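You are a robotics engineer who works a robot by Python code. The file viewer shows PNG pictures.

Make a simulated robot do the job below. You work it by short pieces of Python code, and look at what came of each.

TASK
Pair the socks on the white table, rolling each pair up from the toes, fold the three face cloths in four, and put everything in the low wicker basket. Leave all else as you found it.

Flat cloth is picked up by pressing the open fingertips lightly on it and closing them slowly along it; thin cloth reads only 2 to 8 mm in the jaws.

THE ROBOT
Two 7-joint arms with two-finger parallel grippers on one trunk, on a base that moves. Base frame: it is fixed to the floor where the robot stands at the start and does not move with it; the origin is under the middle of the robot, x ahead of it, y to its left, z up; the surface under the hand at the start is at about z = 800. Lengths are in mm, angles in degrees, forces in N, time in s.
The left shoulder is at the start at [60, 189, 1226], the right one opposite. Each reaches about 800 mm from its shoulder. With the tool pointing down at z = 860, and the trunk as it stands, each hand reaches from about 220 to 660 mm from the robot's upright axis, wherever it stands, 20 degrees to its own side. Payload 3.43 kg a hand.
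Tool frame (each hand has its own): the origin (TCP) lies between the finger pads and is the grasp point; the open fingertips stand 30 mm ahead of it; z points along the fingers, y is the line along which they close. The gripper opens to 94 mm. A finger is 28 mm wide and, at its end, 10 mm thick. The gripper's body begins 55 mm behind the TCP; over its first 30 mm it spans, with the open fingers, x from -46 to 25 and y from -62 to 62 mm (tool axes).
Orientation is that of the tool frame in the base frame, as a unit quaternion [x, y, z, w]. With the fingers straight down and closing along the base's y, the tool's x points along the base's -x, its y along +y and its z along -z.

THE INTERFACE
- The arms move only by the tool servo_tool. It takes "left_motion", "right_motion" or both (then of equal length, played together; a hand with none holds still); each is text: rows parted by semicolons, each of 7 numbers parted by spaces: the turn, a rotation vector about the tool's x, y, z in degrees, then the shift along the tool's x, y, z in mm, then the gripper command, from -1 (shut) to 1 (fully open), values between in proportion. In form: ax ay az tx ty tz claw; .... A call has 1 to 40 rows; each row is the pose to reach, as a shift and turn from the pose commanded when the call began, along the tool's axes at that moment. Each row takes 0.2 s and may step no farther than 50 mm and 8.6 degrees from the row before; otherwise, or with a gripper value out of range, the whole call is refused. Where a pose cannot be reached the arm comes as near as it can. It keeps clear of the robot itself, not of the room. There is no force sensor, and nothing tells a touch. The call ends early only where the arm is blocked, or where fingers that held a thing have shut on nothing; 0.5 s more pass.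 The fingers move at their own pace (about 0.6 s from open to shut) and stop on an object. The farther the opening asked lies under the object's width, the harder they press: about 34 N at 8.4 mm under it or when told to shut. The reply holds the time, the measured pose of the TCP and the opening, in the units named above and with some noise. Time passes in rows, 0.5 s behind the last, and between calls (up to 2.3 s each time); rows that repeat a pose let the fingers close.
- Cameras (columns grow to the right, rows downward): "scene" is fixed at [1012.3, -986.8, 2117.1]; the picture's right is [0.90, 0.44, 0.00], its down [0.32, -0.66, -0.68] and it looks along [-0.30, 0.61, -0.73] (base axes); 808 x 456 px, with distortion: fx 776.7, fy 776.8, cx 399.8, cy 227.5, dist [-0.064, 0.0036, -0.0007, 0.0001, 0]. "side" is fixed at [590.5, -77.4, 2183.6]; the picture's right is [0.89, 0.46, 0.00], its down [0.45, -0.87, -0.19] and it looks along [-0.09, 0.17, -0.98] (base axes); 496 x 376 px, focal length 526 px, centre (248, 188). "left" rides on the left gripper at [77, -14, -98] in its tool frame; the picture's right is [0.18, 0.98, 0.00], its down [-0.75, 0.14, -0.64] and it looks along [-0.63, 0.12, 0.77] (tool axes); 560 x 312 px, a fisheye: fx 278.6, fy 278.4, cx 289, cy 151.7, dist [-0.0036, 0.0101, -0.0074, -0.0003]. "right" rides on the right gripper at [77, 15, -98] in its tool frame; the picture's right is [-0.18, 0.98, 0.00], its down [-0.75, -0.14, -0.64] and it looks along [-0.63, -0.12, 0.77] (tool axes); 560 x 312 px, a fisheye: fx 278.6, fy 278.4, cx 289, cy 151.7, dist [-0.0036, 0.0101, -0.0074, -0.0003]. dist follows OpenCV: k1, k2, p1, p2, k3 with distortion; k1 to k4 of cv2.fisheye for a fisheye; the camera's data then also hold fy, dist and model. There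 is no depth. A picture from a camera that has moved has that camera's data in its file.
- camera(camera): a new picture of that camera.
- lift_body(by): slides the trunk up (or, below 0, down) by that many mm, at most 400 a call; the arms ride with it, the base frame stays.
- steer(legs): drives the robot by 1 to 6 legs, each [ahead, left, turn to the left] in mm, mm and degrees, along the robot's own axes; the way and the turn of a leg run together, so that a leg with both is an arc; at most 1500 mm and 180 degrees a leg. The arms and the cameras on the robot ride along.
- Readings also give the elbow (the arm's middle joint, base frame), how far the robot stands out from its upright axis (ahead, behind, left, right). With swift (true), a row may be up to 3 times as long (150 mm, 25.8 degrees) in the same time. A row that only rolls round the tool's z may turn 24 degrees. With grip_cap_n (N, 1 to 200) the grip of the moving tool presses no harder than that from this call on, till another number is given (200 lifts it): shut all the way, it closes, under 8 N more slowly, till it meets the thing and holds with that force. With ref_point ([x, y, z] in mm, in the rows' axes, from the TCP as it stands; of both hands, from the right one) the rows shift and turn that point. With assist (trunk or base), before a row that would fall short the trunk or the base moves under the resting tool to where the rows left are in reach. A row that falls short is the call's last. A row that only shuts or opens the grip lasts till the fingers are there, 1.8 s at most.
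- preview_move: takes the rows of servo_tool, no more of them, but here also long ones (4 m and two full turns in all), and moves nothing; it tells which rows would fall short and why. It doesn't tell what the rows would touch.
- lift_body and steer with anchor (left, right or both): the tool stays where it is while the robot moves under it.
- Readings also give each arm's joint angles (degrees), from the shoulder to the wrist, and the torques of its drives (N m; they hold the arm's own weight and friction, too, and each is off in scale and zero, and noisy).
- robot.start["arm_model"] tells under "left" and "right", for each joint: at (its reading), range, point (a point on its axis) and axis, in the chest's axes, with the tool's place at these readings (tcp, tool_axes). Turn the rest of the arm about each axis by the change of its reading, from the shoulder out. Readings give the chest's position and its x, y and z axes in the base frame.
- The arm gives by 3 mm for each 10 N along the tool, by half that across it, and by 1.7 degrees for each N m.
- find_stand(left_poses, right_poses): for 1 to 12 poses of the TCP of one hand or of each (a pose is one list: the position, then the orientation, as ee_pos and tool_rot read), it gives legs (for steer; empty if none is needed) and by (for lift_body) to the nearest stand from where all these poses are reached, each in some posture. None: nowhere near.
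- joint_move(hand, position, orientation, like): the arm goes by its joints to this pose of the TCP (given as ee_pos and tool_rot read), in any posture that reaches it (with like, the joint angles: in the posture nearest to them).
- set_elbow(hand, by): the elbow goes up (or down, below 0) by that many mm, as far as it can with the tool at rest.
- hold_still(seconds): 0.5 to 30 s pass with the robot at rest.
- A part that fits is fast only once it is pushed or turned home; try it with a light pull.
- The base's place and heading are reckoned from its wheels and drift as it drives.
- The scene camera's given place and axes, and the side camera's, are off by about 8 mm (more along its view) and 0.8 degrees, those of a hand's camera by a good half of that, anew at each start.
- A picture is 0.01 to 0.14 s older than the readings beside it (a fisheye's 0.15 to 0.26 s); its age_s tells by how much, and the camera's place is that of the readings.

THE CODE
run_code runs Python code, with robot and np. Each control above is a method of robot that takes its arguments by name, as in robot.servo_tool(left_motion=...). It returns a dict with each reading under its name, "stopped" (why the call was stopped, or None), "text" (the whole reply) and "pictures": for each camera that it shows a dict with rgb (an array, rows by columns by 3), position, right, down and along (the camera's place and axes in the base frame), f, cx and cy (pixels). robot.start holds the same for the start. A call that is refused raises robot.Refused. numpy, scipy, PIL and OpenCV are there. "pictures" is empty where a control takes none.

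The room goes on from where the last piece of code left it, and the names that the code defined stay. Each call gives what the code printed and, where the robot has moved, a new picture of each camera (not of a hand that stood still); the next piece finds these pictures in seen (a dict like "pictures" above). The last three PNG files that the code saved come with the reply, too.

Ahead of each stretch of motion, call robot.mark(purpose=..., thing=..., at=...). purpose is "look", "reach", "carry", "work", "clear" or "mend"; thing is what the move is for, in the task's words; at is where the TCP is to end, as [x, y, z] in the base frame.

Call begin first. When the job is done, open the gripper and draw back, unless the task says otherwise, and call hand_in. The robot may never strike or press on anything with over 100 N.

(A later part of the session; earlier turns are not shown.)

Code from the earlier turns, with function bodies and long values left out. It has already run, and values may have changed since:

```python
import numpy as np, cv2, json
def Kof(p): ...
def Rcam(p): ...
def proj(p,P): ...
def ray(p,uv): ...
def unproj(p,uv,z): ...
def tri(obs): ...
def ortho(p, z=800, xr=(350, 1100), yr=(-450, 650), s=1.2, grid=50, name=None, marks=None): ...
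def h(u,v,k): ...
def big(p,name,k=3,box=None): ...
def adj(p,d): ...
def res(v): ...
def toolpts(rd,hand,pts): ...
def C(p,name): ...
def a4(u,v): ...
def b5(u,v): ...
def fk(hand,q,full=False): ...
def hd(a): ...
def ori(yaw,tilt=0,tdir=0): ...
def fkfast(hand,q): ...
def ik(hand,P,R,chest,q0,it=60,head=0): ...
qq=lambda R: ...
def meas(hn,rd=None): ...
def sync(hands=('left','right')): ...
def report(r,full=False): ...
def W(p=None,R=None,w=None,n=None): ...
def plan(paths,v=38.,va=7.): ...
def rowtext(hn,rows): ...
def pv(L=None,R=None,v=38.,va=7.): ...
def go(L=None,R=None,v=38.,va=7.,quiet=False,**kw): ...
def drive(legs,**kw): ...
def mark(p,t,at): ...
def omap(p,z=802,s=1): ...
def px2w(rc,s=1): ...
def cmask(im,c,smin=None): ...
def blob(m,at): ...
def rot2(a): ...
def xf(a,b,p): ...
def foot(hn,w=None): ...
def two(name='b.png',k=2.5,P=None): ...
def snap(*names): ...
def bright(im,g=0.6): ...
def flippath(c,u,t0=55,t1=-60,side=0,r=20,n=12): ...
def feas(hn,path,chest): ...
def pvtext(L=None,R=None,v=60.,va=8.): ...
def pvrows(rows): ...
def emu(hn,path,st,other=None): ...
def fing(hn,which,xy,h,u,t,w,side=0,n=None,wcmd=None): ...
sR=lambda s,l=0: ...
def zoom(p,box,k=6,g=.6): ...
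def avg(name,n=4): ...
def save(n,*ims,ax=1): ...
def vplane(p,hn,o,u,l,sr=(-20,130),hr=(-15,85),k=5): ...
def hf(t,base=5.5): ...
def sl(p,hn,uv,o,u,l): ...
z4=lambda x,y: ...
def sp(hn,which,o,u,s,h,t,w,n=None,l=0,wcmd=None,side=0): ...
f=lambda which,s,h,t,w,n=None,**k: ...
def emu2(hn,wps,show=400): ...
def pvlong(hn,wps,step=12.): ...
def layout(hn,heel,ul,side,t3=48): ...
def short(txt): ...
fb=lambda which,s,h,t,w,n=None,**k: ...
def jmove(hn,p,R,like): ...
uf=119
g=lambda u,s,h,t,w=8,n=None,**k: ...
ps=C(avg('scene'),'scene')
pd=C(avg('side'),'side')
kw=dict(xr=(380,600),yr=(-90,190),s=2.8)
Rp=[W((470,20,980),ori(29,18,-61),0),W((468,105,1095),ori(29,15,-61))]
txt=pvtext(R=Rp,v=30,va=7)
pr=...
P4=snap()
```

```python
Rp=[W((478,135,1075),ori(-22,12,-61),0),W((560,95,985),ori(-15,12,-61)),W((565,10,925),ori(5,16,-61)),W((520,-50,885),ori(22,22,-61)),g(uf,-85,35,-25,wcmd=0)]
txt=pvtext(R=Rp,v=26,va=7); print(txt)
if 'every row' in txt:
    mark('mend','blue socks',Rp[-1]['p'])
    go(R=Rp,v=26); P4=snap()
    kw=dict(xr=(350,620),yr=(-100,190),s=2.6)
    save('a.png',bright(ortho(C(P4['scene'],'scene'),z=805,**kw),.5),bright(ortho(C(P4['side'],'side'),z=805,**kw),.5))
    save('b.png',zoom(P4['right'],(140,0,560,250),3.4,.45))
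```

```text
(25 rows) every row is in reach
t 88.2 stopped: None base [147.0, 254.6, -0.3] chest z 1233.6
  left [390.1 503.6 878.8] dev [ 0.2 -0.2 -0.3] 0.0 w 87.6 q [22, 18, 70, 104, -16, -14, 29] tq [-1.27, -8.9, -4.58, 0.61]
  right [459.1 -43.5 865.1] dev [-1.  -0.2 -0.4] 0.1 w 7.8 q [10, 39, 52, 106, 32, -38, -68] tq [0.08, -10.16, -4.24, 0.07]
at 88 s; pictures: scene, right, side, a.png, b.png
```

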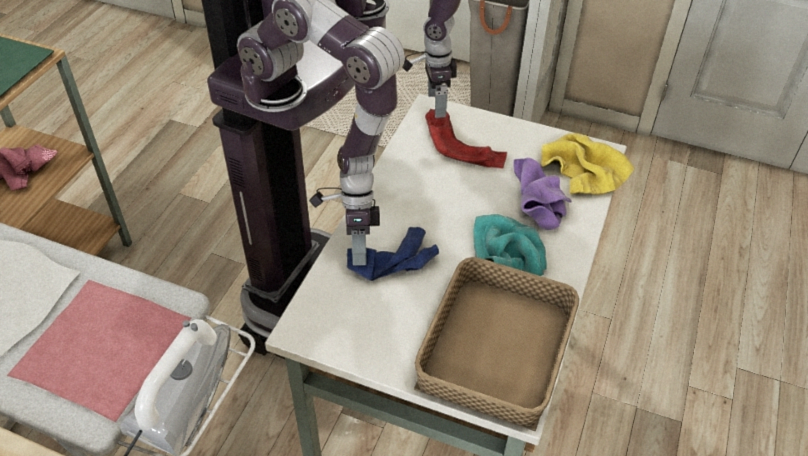

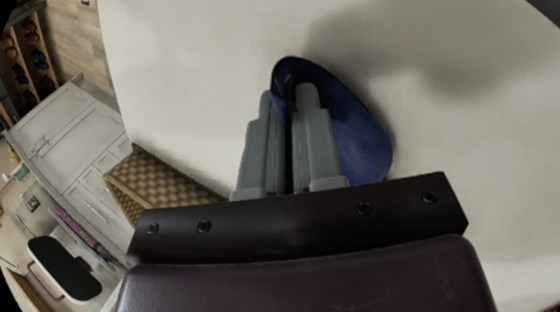

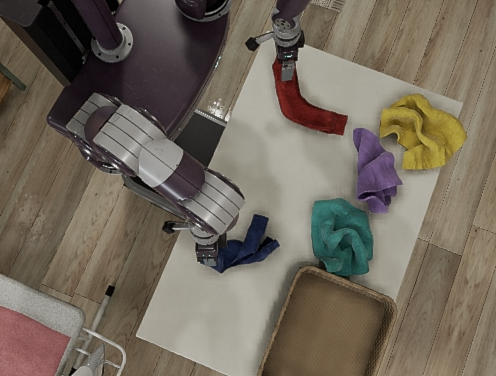

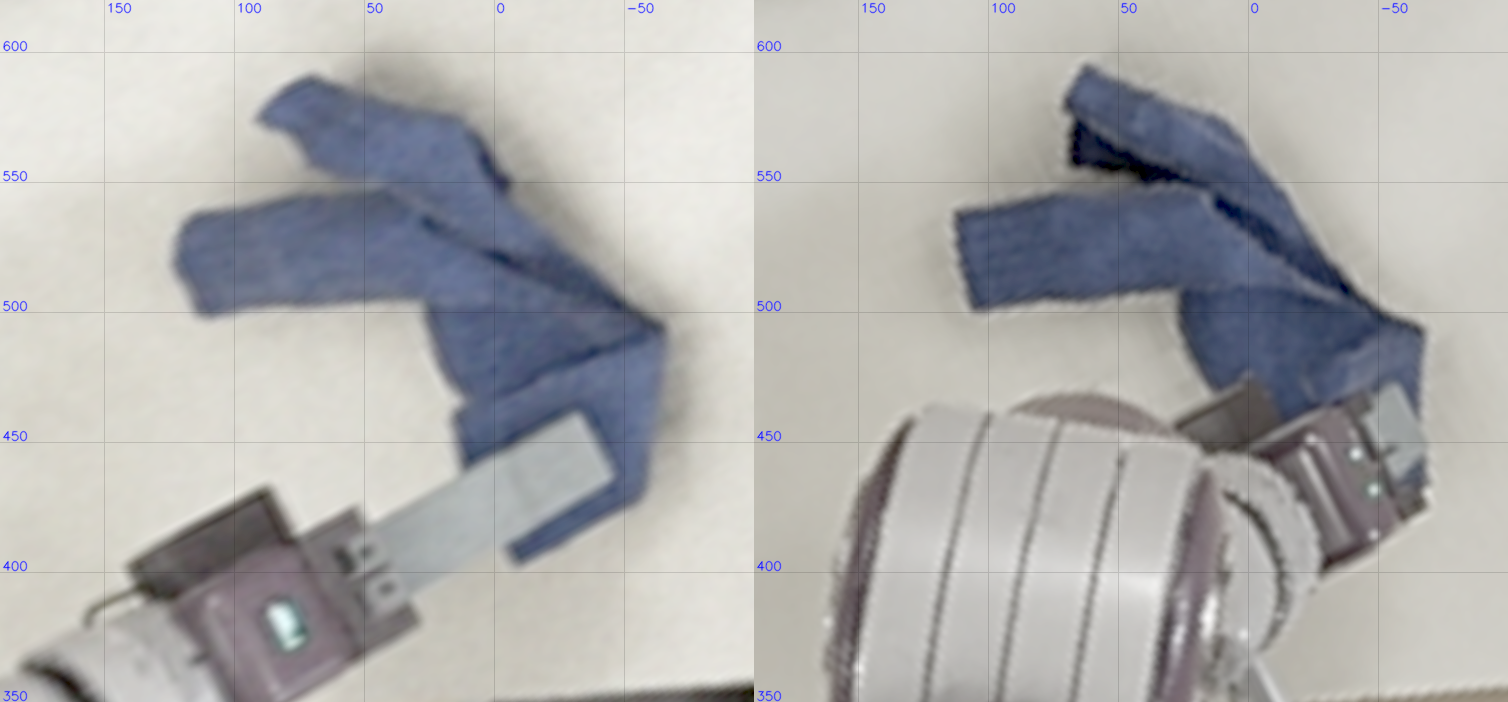

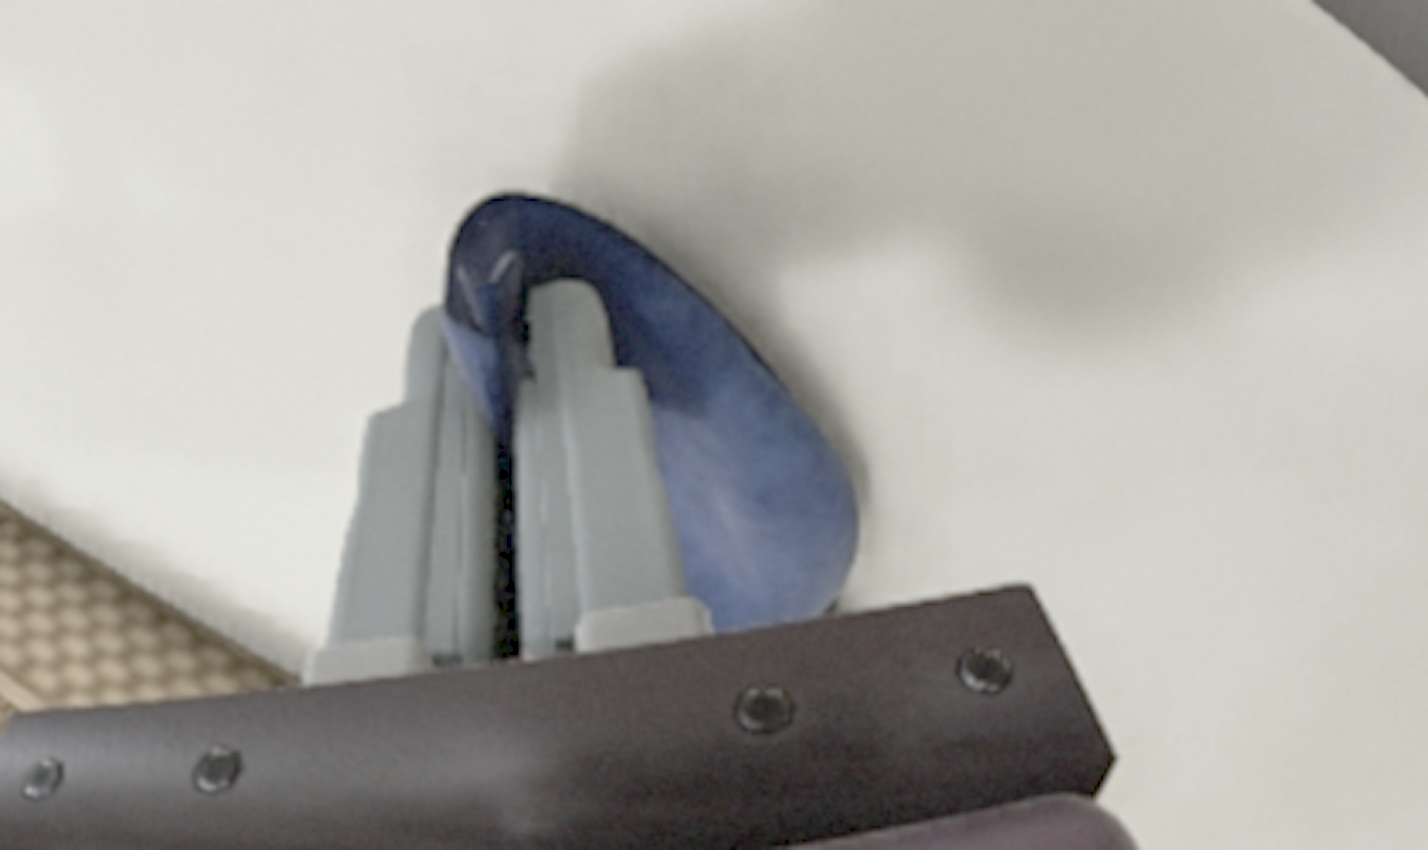

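```python
sync(['right'])
Rp=[W((500,10,970),ori(5,10,-30),0),W((505,120,1090),ori(-55,8,10)),W((500,160,1110),ori(-105,8,20))]
txt=pvtext(R=Rp,v=30,va=7); print(txt)
if 'every row' in txt:
    mark('mend','blue socks',Rp[-1]['p'])
    go(R=Rp,v=30)
```

```text
(22 rows) right hand would fall short: row 11, 12, 13, 14, 15, 16, 17, 18, 19, 20, 21, 22 (row 11: joint 4, 5 at its end (1 is at the shoulder); short by 10.0 mm and 4.0 degrees; another posture of the arm reaches the last pose; with assist the robot looks for a place from which the rows are in reach)
at 88 s; pictures: scene, side
```

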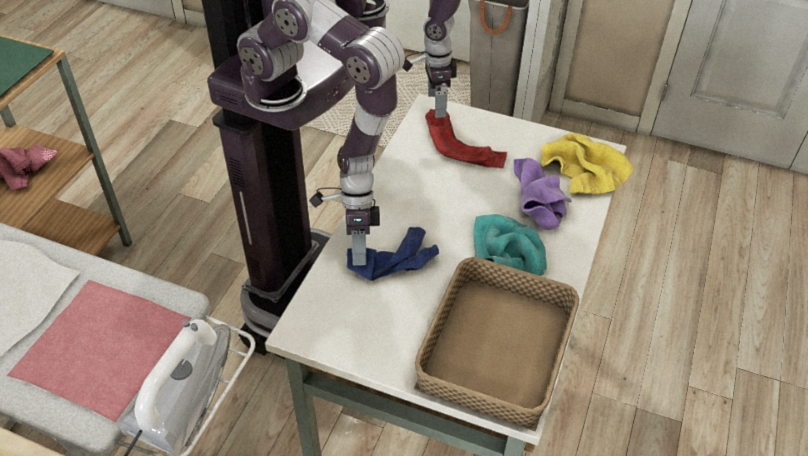

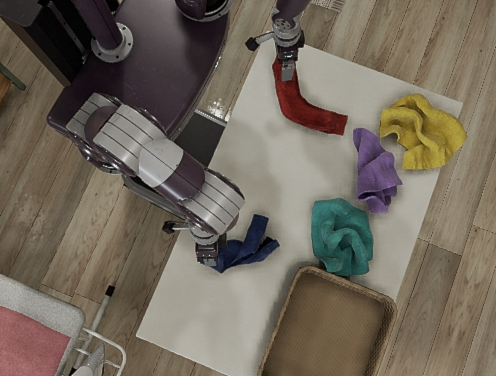

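```python
Rp=[W((468,-25,900),ori(22),0),W((505,50,1010),ori(-25)),W((505,150,1100),ori(-105))]
txt=pvtext(R=Rp,v=30,va=7); print(txt)
if 'every row' in txt:
    mark('mend','blue socks',Rp[-1]['p'])
    go(R=Rp,v=30)
```

```text
(23 rows) every row is in reach
t 94.2 stopped: None base [147.0, 254.7, -0.3] chest z 1230.4
  left [390.2 504.  878.7] dev [ 0.3  0.2 -0.4] 0.0 w 87.6 q [22, 18, 68, 106, -16, -14, 28] tq [-1.24, -8.21, -5.14, 0.56]
  right [ 505.6  150.  1100. ] dev [ 0.6 -0.   0. ] 0.2 w 7.5 q [-16, 14, 10, 124, 0, 32, 120] tq [0.59, -9.04, -6.33, -3.86]
at 94 s; pictures: scene, right, side
```

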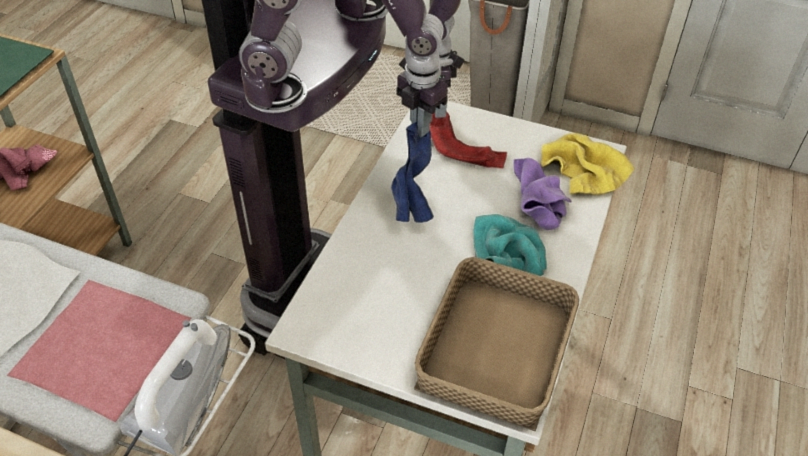

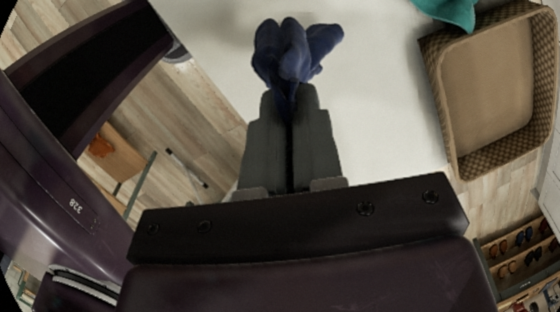

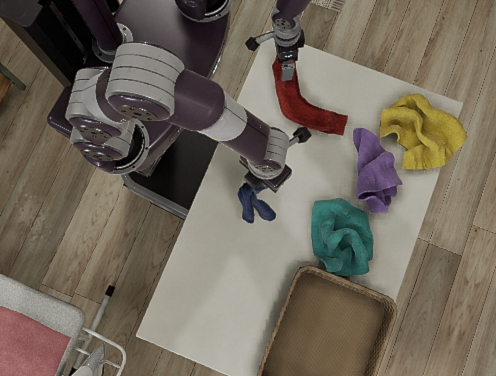

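```python
P4=snap()
save('a.png',zoom(P4['scene'],(370,110,460,240),7,.45),zoom(P4['side'],(215,160,300,240),9,.45))
save('b.png',zoom(P4['right'],(220,0,380,130),6,.45))
```

```text
at 95 s; pictures: a.png, b.png
```

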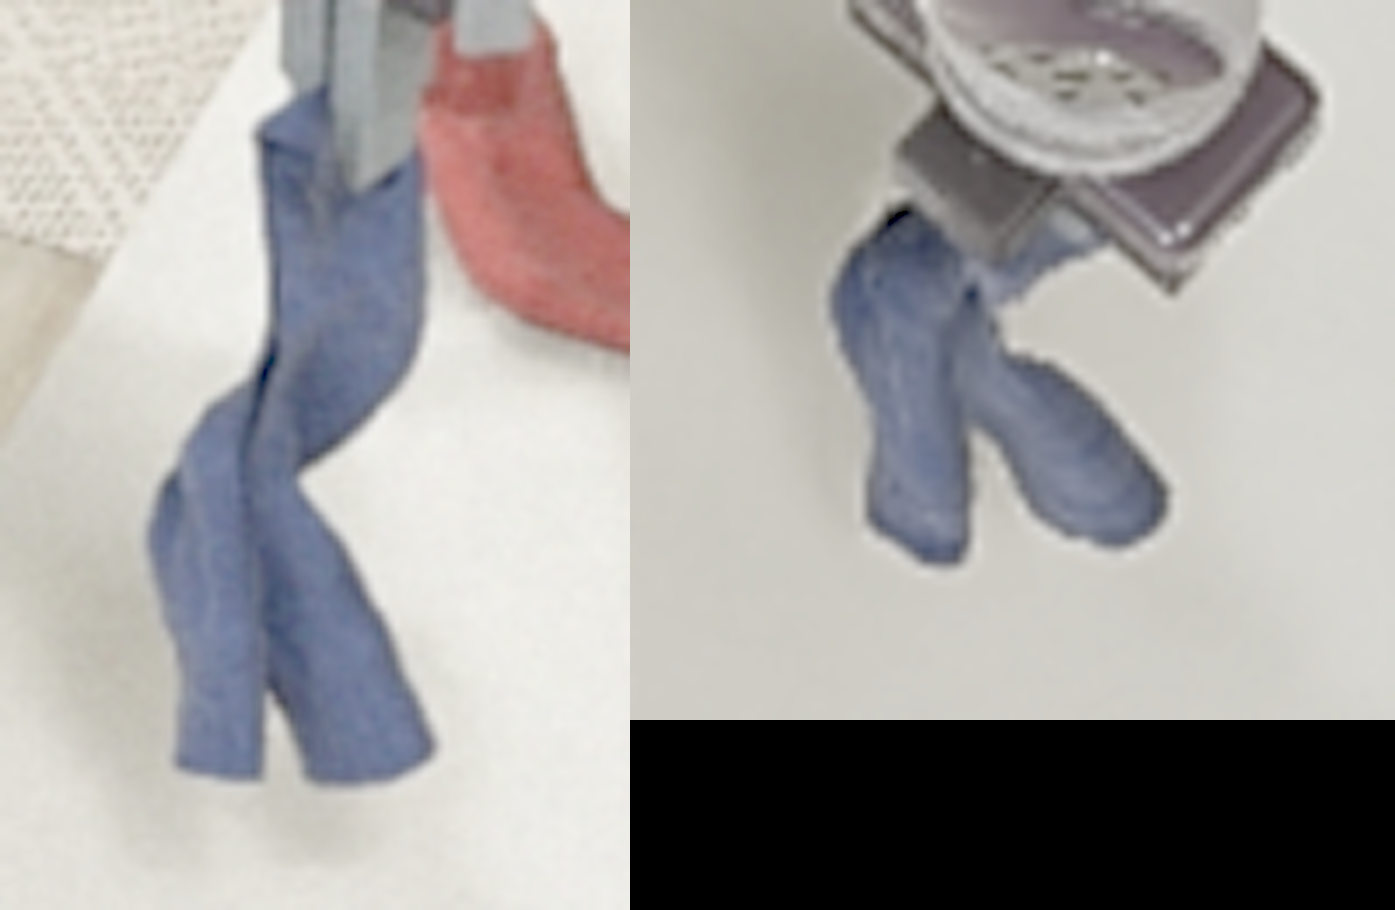

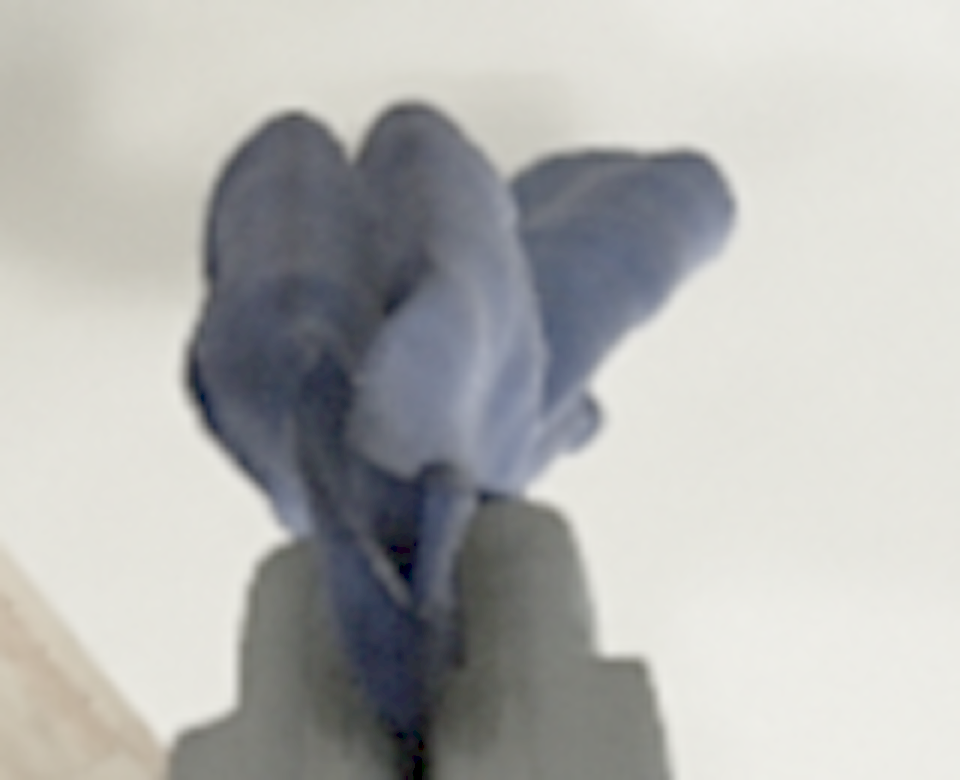

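```python
s7=lambda x,y:(370+(x+.5)/7-.5,110+(y+.5)/7-.5); d9=lambda x,y:(215+(x-630+.5)/9-.5,160+(y+.5)/9-.5)
ps=C(P4['scene'],'scene'); pd=C(P4['side'],'side')
for n,a,b in[('BB left',s7(178,765),d9(870,515)),('BB right',s7(262,778),d9(955,565)),('BA left',s7(308,778),d9(1050,525)),('BA right',s7(437,750),d9(1168,500)),('BA mid',s7(375,780),d9(1120,548))]:
    print(n,tri([(ps,a),(pd,b)]))
```

```text
BB left (array([478.9,  78.1, 855.8]), [0.1, 0.1])
BB right (array([508.3,  75.7, 866. ]), [1.6, 1.6])
BA left (array([520.9,  96.8, 851.9]), [4.1, 4.1])
BA right (array([551.3, 118.8, 858.6]), [0.2, 0.2])
BA mid (array([542.3,  99.3, 858.8]), [3.2, 3.2])
at 95 s; pictures: none, as the robot has not moved
```

```python
heel=np.array([432.,12])
Rp=[W((474,200,1056),ori(-77),0),W((455,155,1022),ori(-70)),W((436,78,965),ori(-38)),W((444,-8,910),ori(14)),g(uf,-80,35,-25,wcmd=0)]
txt=pvtext(R=Rp,v=24,va=7); print(txt)
if 'every row' in txt:
    mark('mend','blue socks',Rp[-1]['p'])
    go(R=Rp,v=24); P4=snap()
    kw=dict(xr=(350,620),yr=(-100,190),s=2.6)
    save('a.png',bright(ortho(C(P4['scene'],'scene'),z=805,**kw),.5),bright(ortho(C(P4['side'],'side'),z=805,**kw),.5))
    save('b.png',zoom(P4['right'],(140,0,560,250),3.4,.45))
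```

```text
(25 rows) every row is in reach
t 101.1 stopped: None base [147.0, 254.6, -0.3] chest z 1233.2
  left [390.1 503.6 878.8] dev [ 0.2 -0.2 -0.3] 0.0 w 87.6 q [22, 19, 69, 105, -15, -15, 28] tq [-1.76, -8.46, -5.01, 0.15]
  right [464.2 -47.  865.4] dev [-0.4 -0.1 -0.1] 0.5 w 7.2 q [10, 46, 40, 113, 31, -40, -67] tq [0.61, -10.53, -4.55, 0.33]
at 101 s; pictures: scene, right, side, a.png, b.png
```

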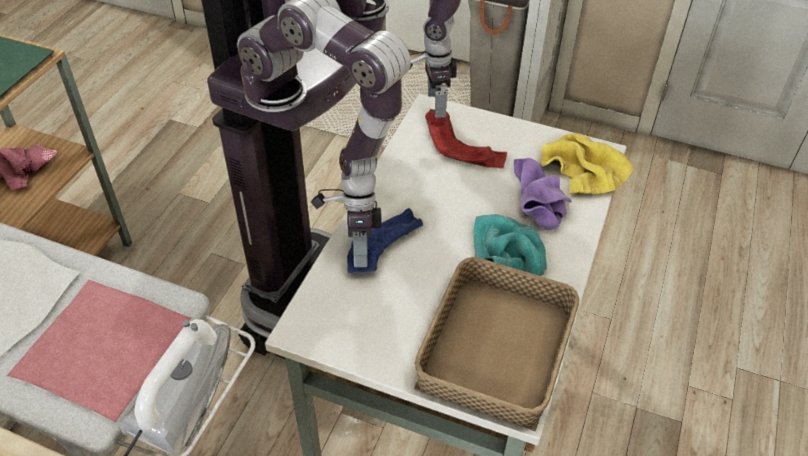

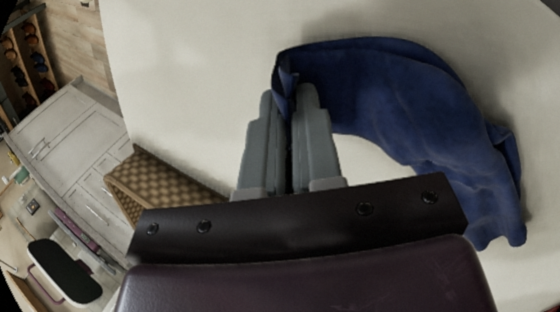

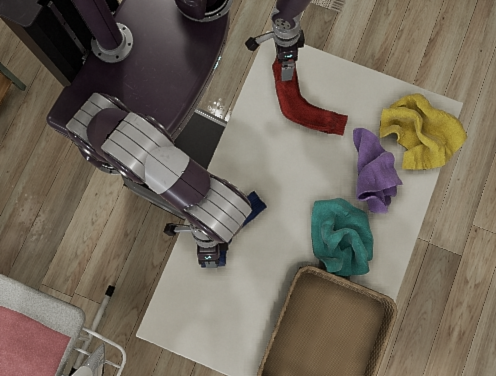

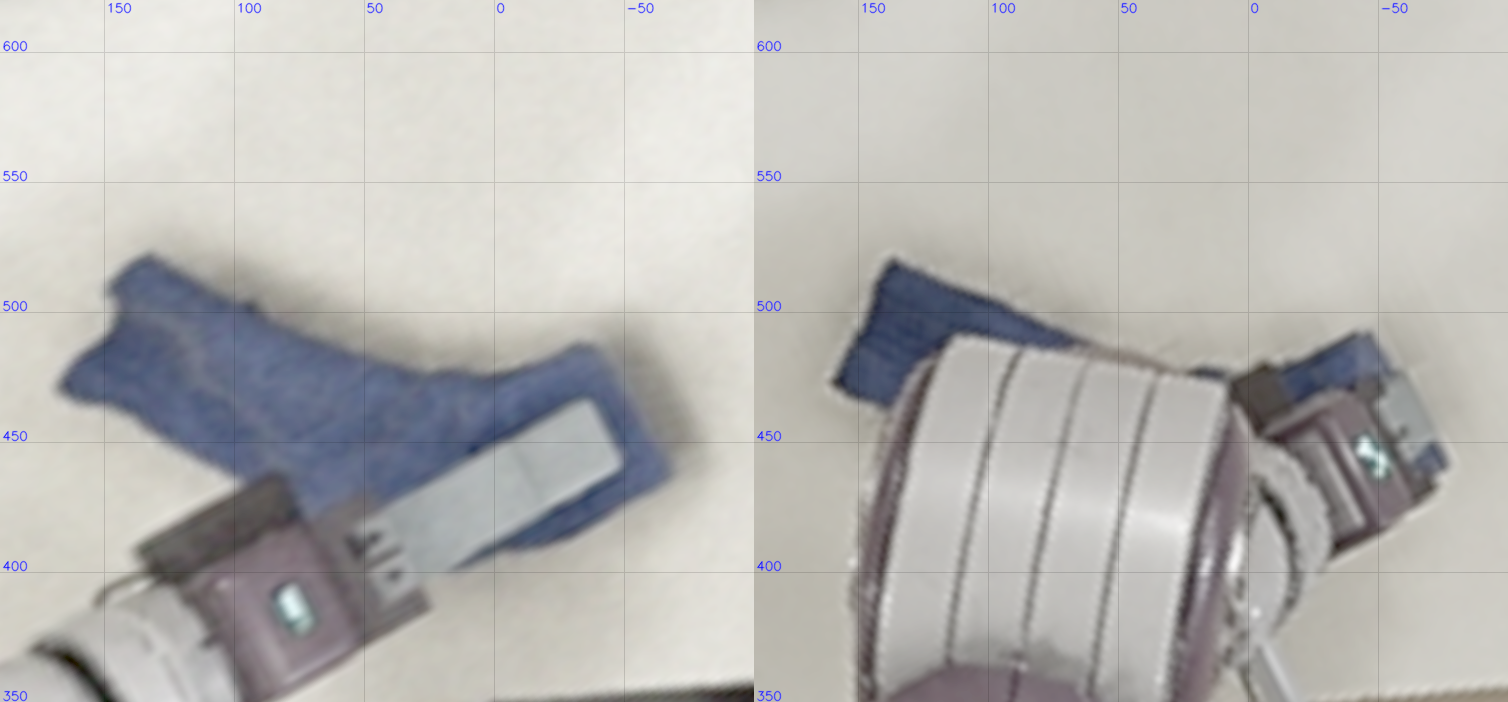

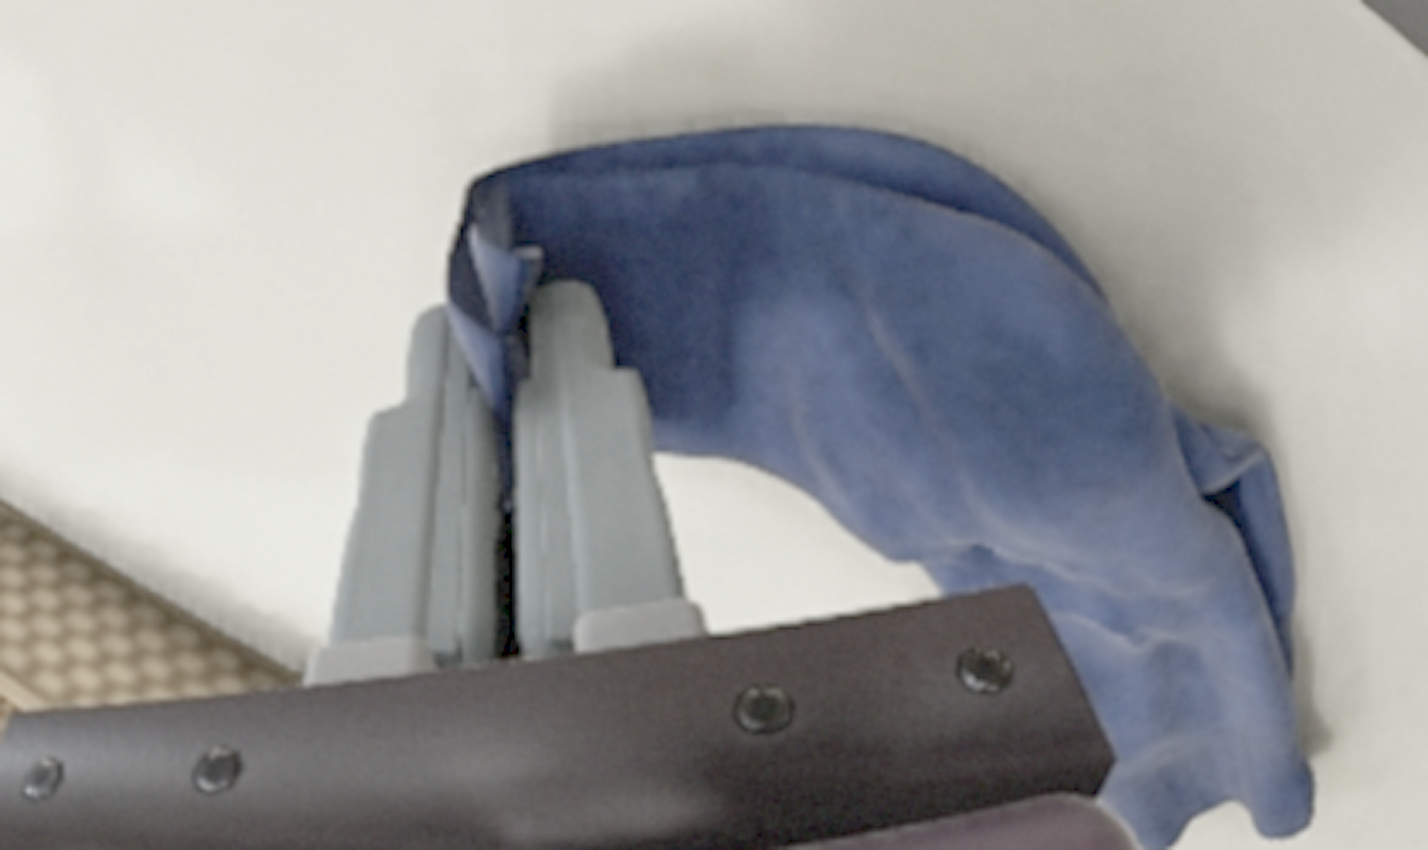

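```python
heel=np.array([436.,18]); uf=118
Rp=[g(uf,-62,30,-42,wcmd=0),g(uf,-42,20,-58,wcmd=0,n=3)]
zt=lambda t:np.array([np.sin(np.radians(t)),-np.cos(np.radians(t))])
Rq=[g(uf,-42,21,-58,18,2),g(uf,-42+42*.9,21+42*.4,-58,20,4),g(uf,10,75,-35,40,3)]
txt=pvtext(R=Rp+Rq,v=24,va=7); print(txt)
if 'every row' in txt:
    mark('work','blue socks',Rp[-1]['p'])
    go(R=Rp,v=24); pa=avg('right',1)
    go(R=Rq,v=24); P4=snap()
    save('a.png',zoom(pa,(180,0,480,200),2.8,.45),zoom(P4['right'],(150,0,450,200),2.8,.45))
    save('b.png',zoom(P4['scene'],(320,190,440,290),7,.45),bright(ortho(C(P4['scene'],'scene'),z=805,**kw),.5))
```

```text
(16 rows) every row is in reach
t 102.8 stopped: None base [147.0, 254.6, -0.3] chest z 1233.2
  left [390.2 504.7 878.6] dev [ 0.3  0.9 -0.5] 0.1 w 87.6 q [22, 19, 69, 105, -15, -14, 28] tq [-0.81, -8.39, -5.1, 0.39]
  right [443.3   4.2 839.2] dev [-0.5  0.8  0. ] 0.3 w 7.2 q [-30, 68, 44, 97, 74, -62, -56] tq [-0.18, -9.61, -2.27, 1.33]
t 105.3 stopped: None base [147.0, 254.6, -0.3] chest z 1233.1
  left [390.  504.2 878.7] dev [ 0.1  0.4 -0.4] 0.1 w 87.6 q [22, 19, 69, 105, -15, -15, 28] tq [-1.91, -8.74, -4.72, 0.57]
  right [423.5  42.9 902.8] dev [ 0.3  0.9 -0.1] 0.4 w 40.3 q [-26, 40, 46, 119, 57, -43, -52] tq [0.54, -8.88, -3.37, 1.26]
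at 105 s; pictures: scene, right, side, a.png, b.png
```

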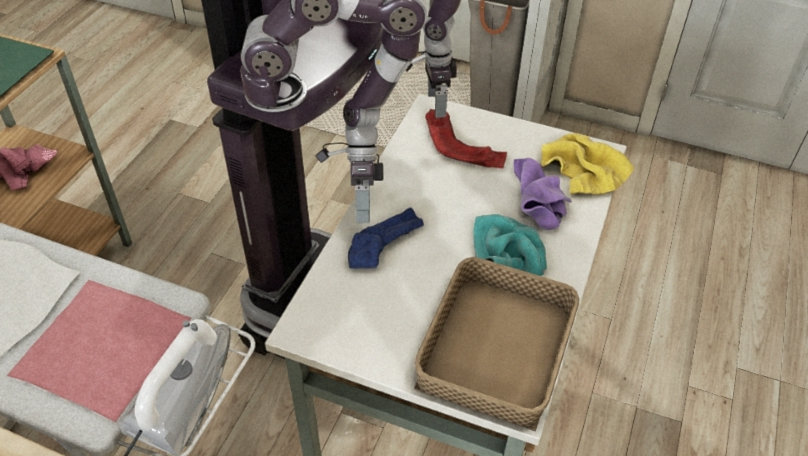

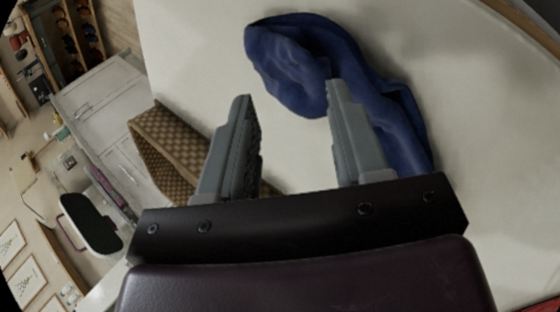

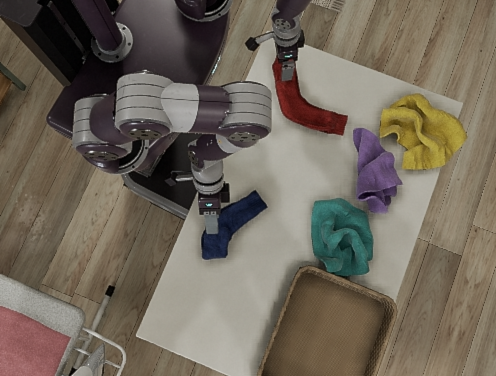

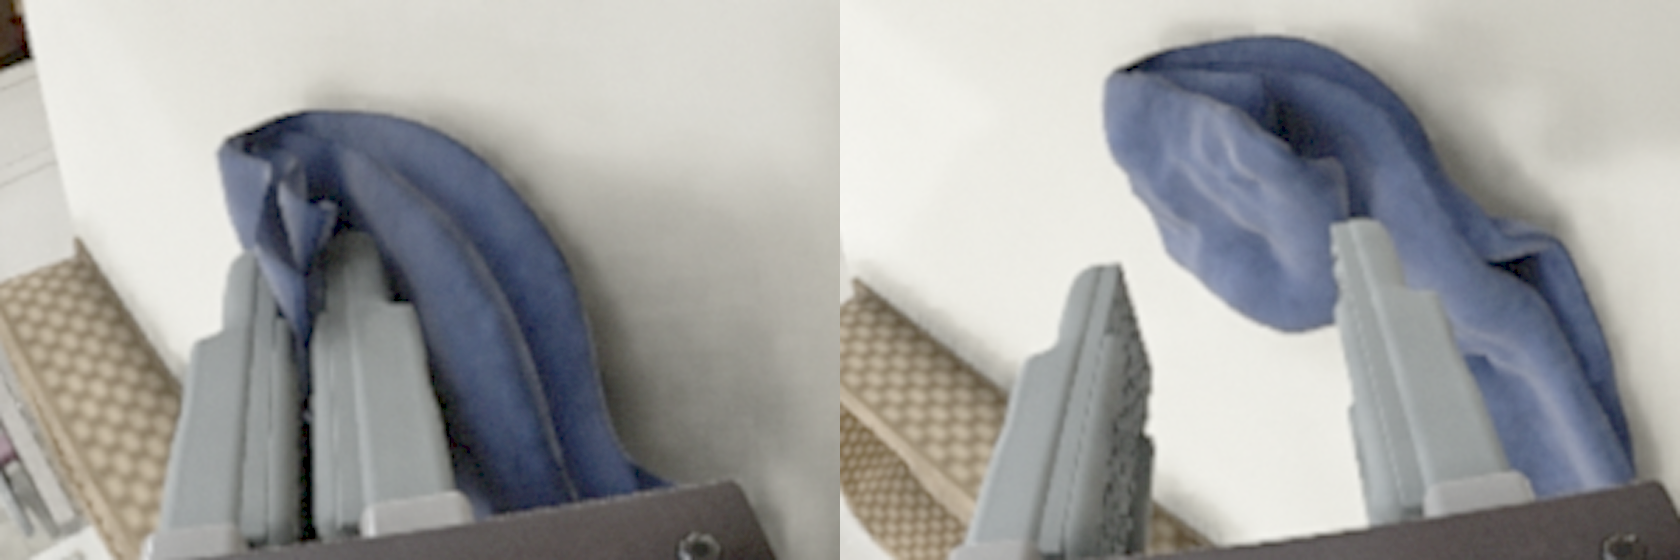

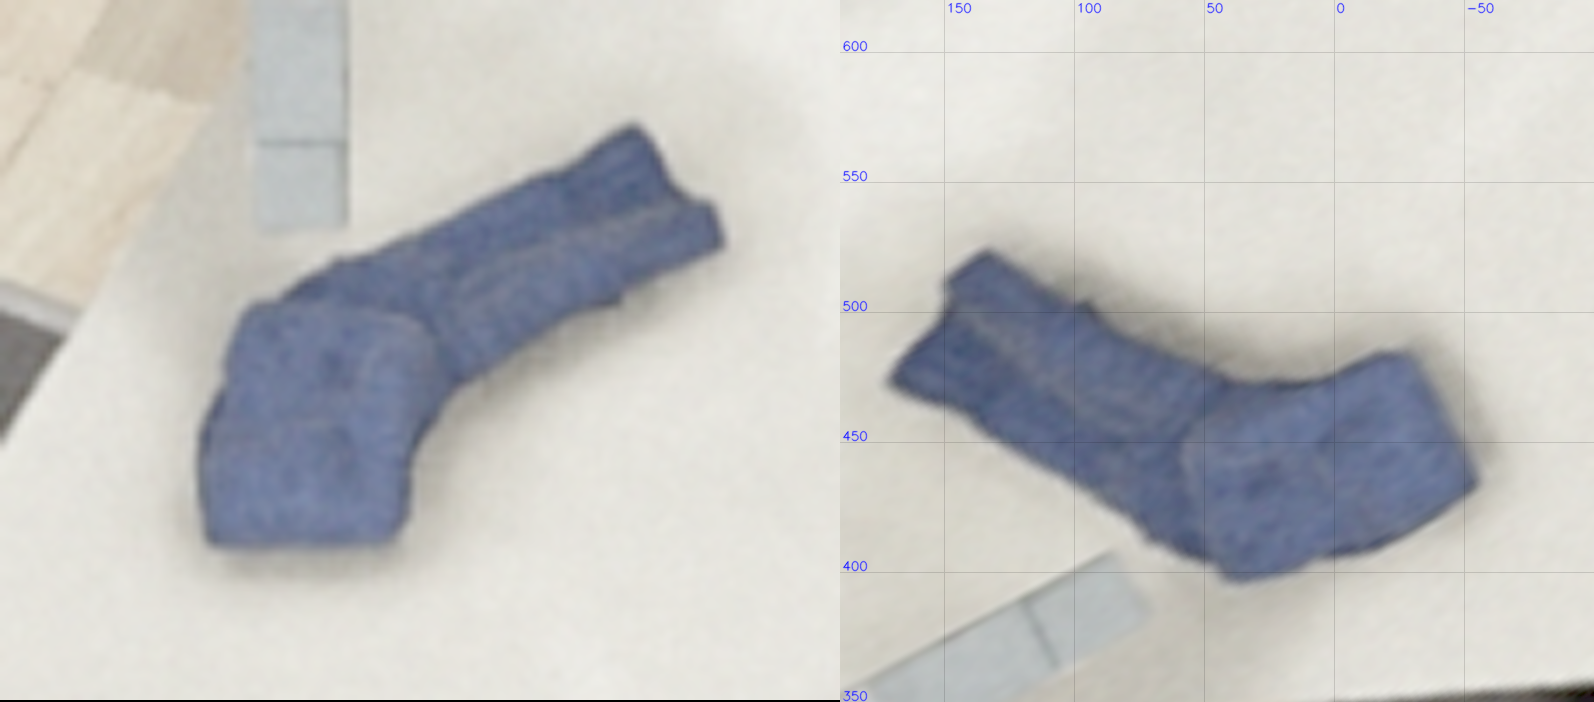

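```python
pr=avg('right',3); pd=C(avg('side'),'side'); ps=C(avg('scene'),'scene')
save('a.png',vplane(pr,'right',heel,uf,30,sr=(-90,60),hr=(-15,80)),vplane(pr,'right',heel,uf,0,sr=(-90,60),hr=(-15,80)))
save('b.png',zoom(pr,(220,0,400,140),5,.4),bright(ortho(pd,z=815,**kw),.45))
```

```text
at 105 s; pictures: a.png, b.png
```

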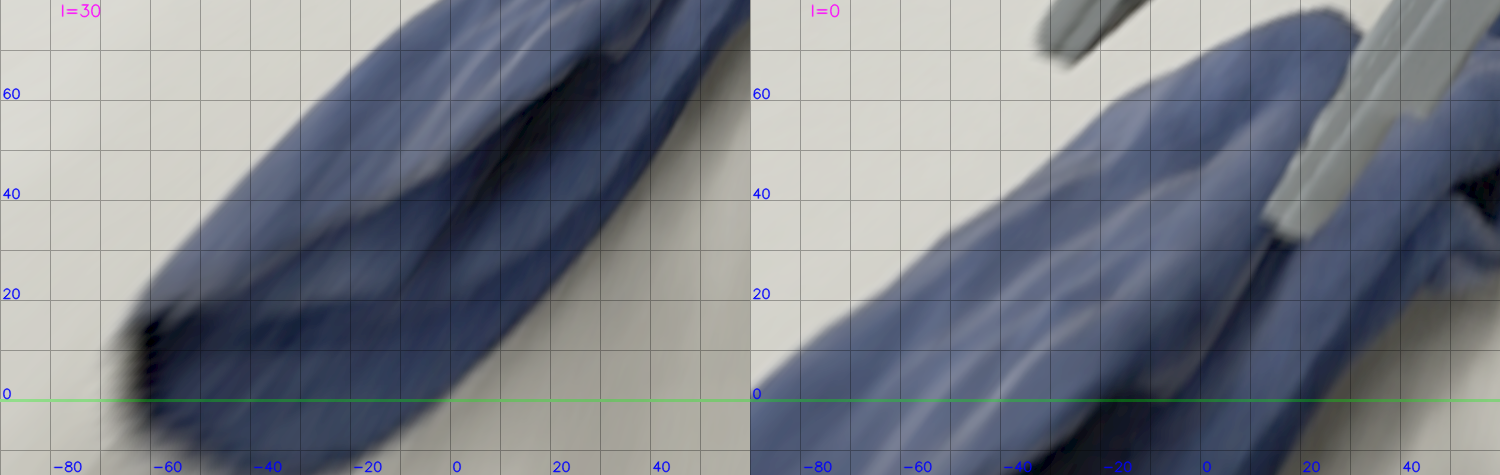

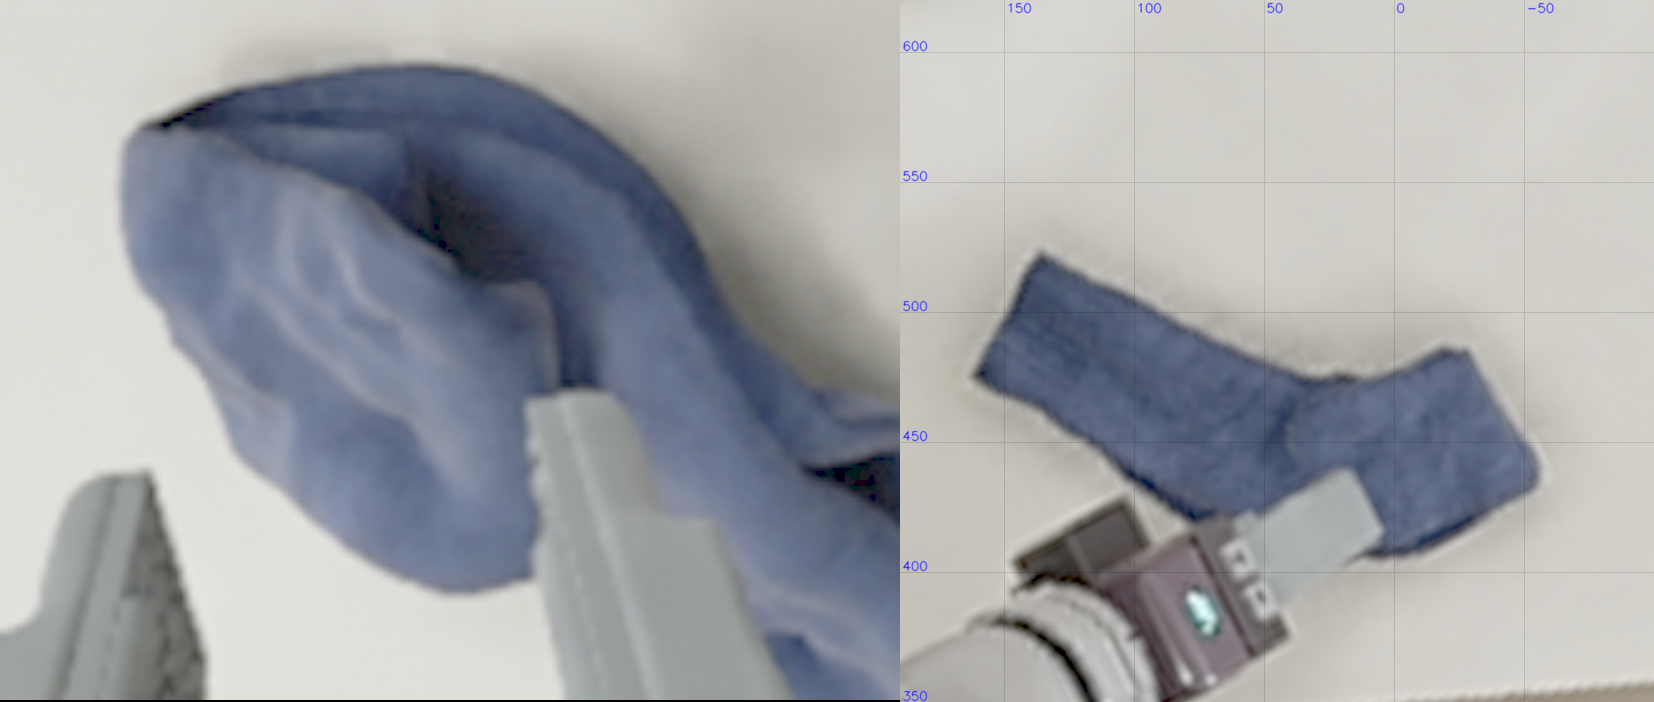

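```python
u1=116
G=lambda which,u,s,h,t,w,n=None,**k: sp('right',which,heel,u,s,h,t,w,n,side=1,**k)
Rp=[G('rear',u1,-68,62,-8,92),G('rear',u1,-69,30,5,92,2),G('rear',u1,-69,2,7,92,3),G('rear',u1,-68,2,11,62,3),G('rear',u1,-66,2,17,38,3)]
txt=pvtext(R=Rp,v=24,va=7); print(txt)
if 'every row' in txt:
    mark('work','blue socks',Rp[-1]['p'])
    go(R=Rp,v=24); P4=snap()
    save('a.png',zoom(P4['right'],(170,0,450,200),3.4,.4),vplane(P4['right'],'right',heel,u1,30,sr=(-90,50),hr=(-15,110)))
    save('b.png',zoom(P4['scene'],(320,190,440,290),7,.45),bright(ortho(C(P4['scene'],'scene'),z=805,**kw),.5))
```

```text
(15 rows) every row is in reach
t 108.6 stopped: None base [147.0, 254.7, -0.3] chest z 1233.2
  left [390.  503.4 878.9] dev [ 0.1 -0.4 -0.2] 0.1 w 87.6 q [22, 19, 69, 105, -15, -15, 28] tq [-1.78, -8.65, -4.66, 0.0]
  right [460.6 -32.7 839.5] dev [-0.2  0.2 -0. ] 0.4 w 36.8 q [29, 77, -13, 122, -131, -13, 75] tq [0.67, -12.72, -4.52, -0.68]
at 109 s; pictures: scene, right, side, a.png, b.png
```

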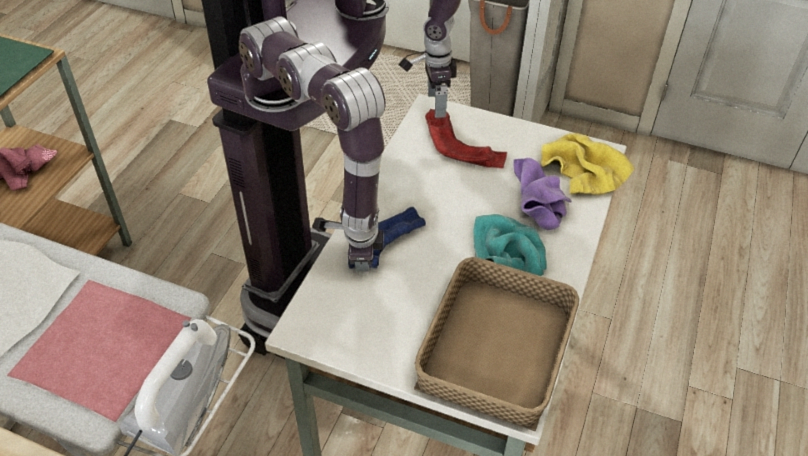

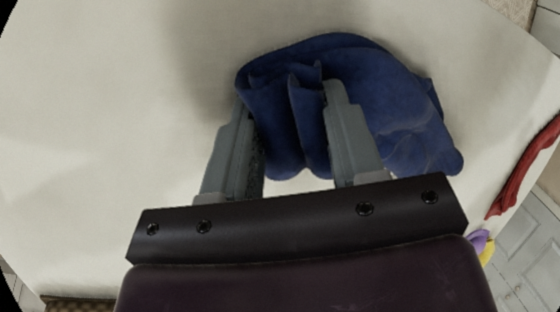

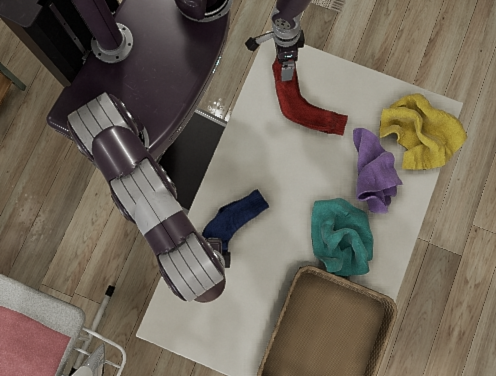

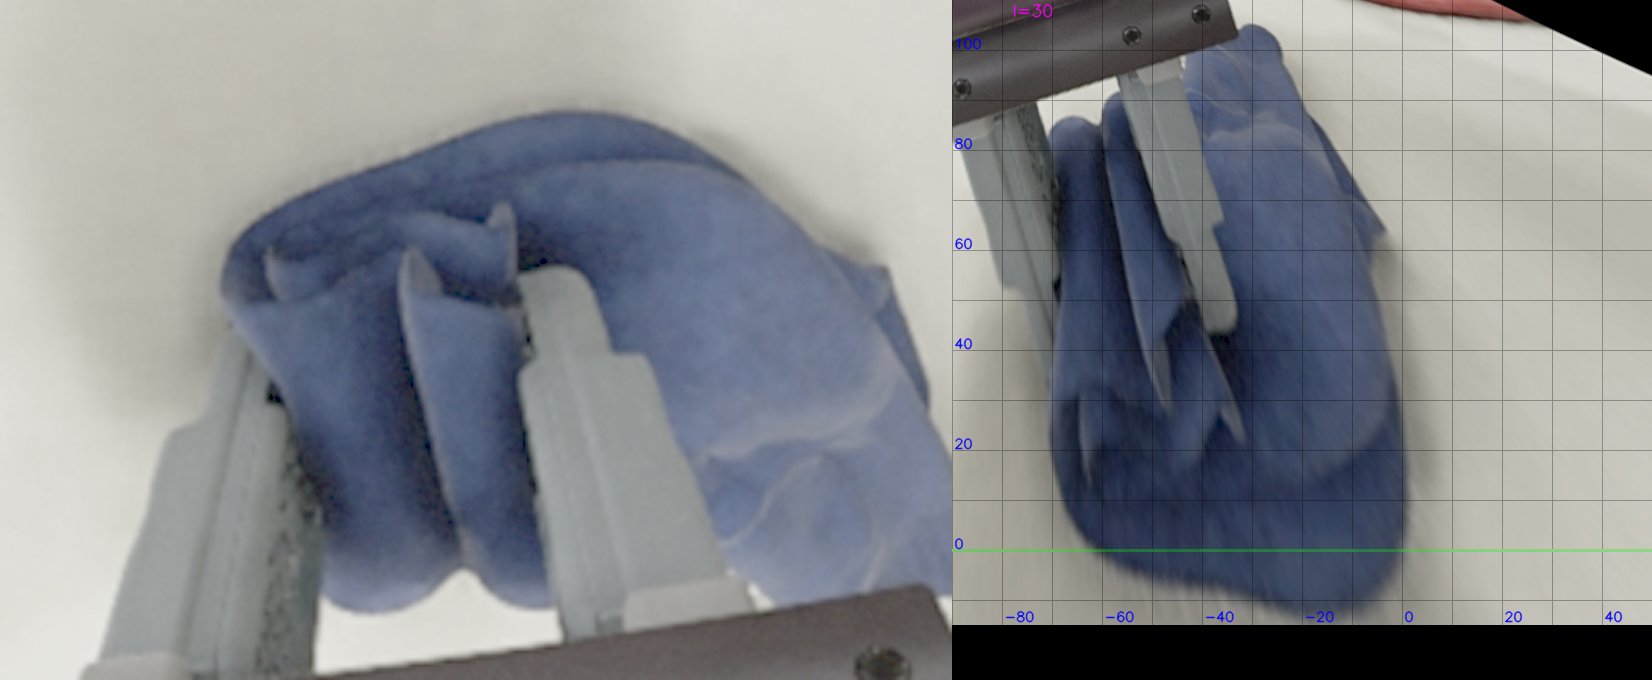

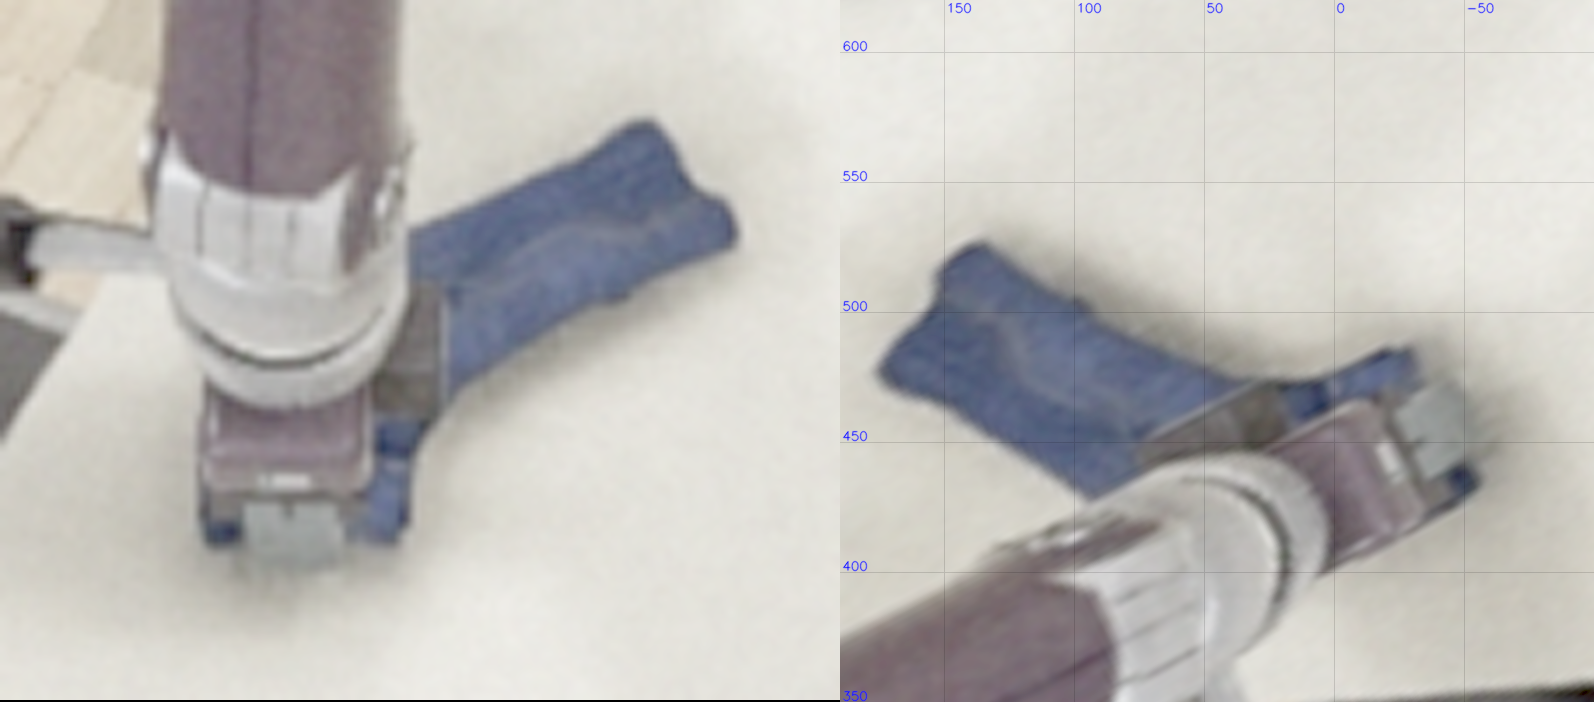

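```python
def pos_s(o,u,s,l=0): return np.array(o)+hd(u)[:2]*s+hd(u+90)[:2]*l
def FG(hn,which,xy,h,u,t,w,n=None,wcmd=None,side=1): return fing(hn,which,xy,h,u,t,w,side=side,n=n,wcmd=wcmd)
def shift(a,d,w=None,n=None): return W(a['p']+np.array(d),a['R'],a['w'] if w is None else w,n)
c0=pos_s(heel,u1,-36)
Rp=[FG('right','front',c0,11,u1,17,16,3,wcmd=0),W(n=1),FG('right','front',pos_s(heel,u1,-33),17,112,-18,16,wcmd=0),FG('right','front',pos_s(heel,u1,-24),18,104,-58,16,wcmd=0)]
txt=pvtext(R=Rp,v=24,va=7); print(txt)
if 'every row' in txt:
    mark('work','blue socks',Rp[-1]['p'])
    go(R=Rp,v=24); P4=snap()
    save('a.png',zoom(P4['right'],(170,0,450,200),3.4,.4),zoom(P4['scene'],(320,190,440,290),6,.45))
```

```text
(16 rows) every row is in reach
t 113.0 stopped: None base [147.0, 254.6, -0.3] chest z 1231.3
  left [390.2 504.6 878.6] dev [ 0.3  0.8 -0.5] 0.1 w 87.6 q [22, 19, 68, 106, -15, -14, 28] tq [-1.93, -8.24, -5.1, 0.02]
  right [440.7  18.3 844.3] dev [-0.7  1.3  0.3] 0.3 w 8.1 q [-32, 64, 44, 92, 94, -54, -67] tq [0.93, -10.35, -3.09, 1.13]
at 113 s; pictures: scene, right, side, a.png
```

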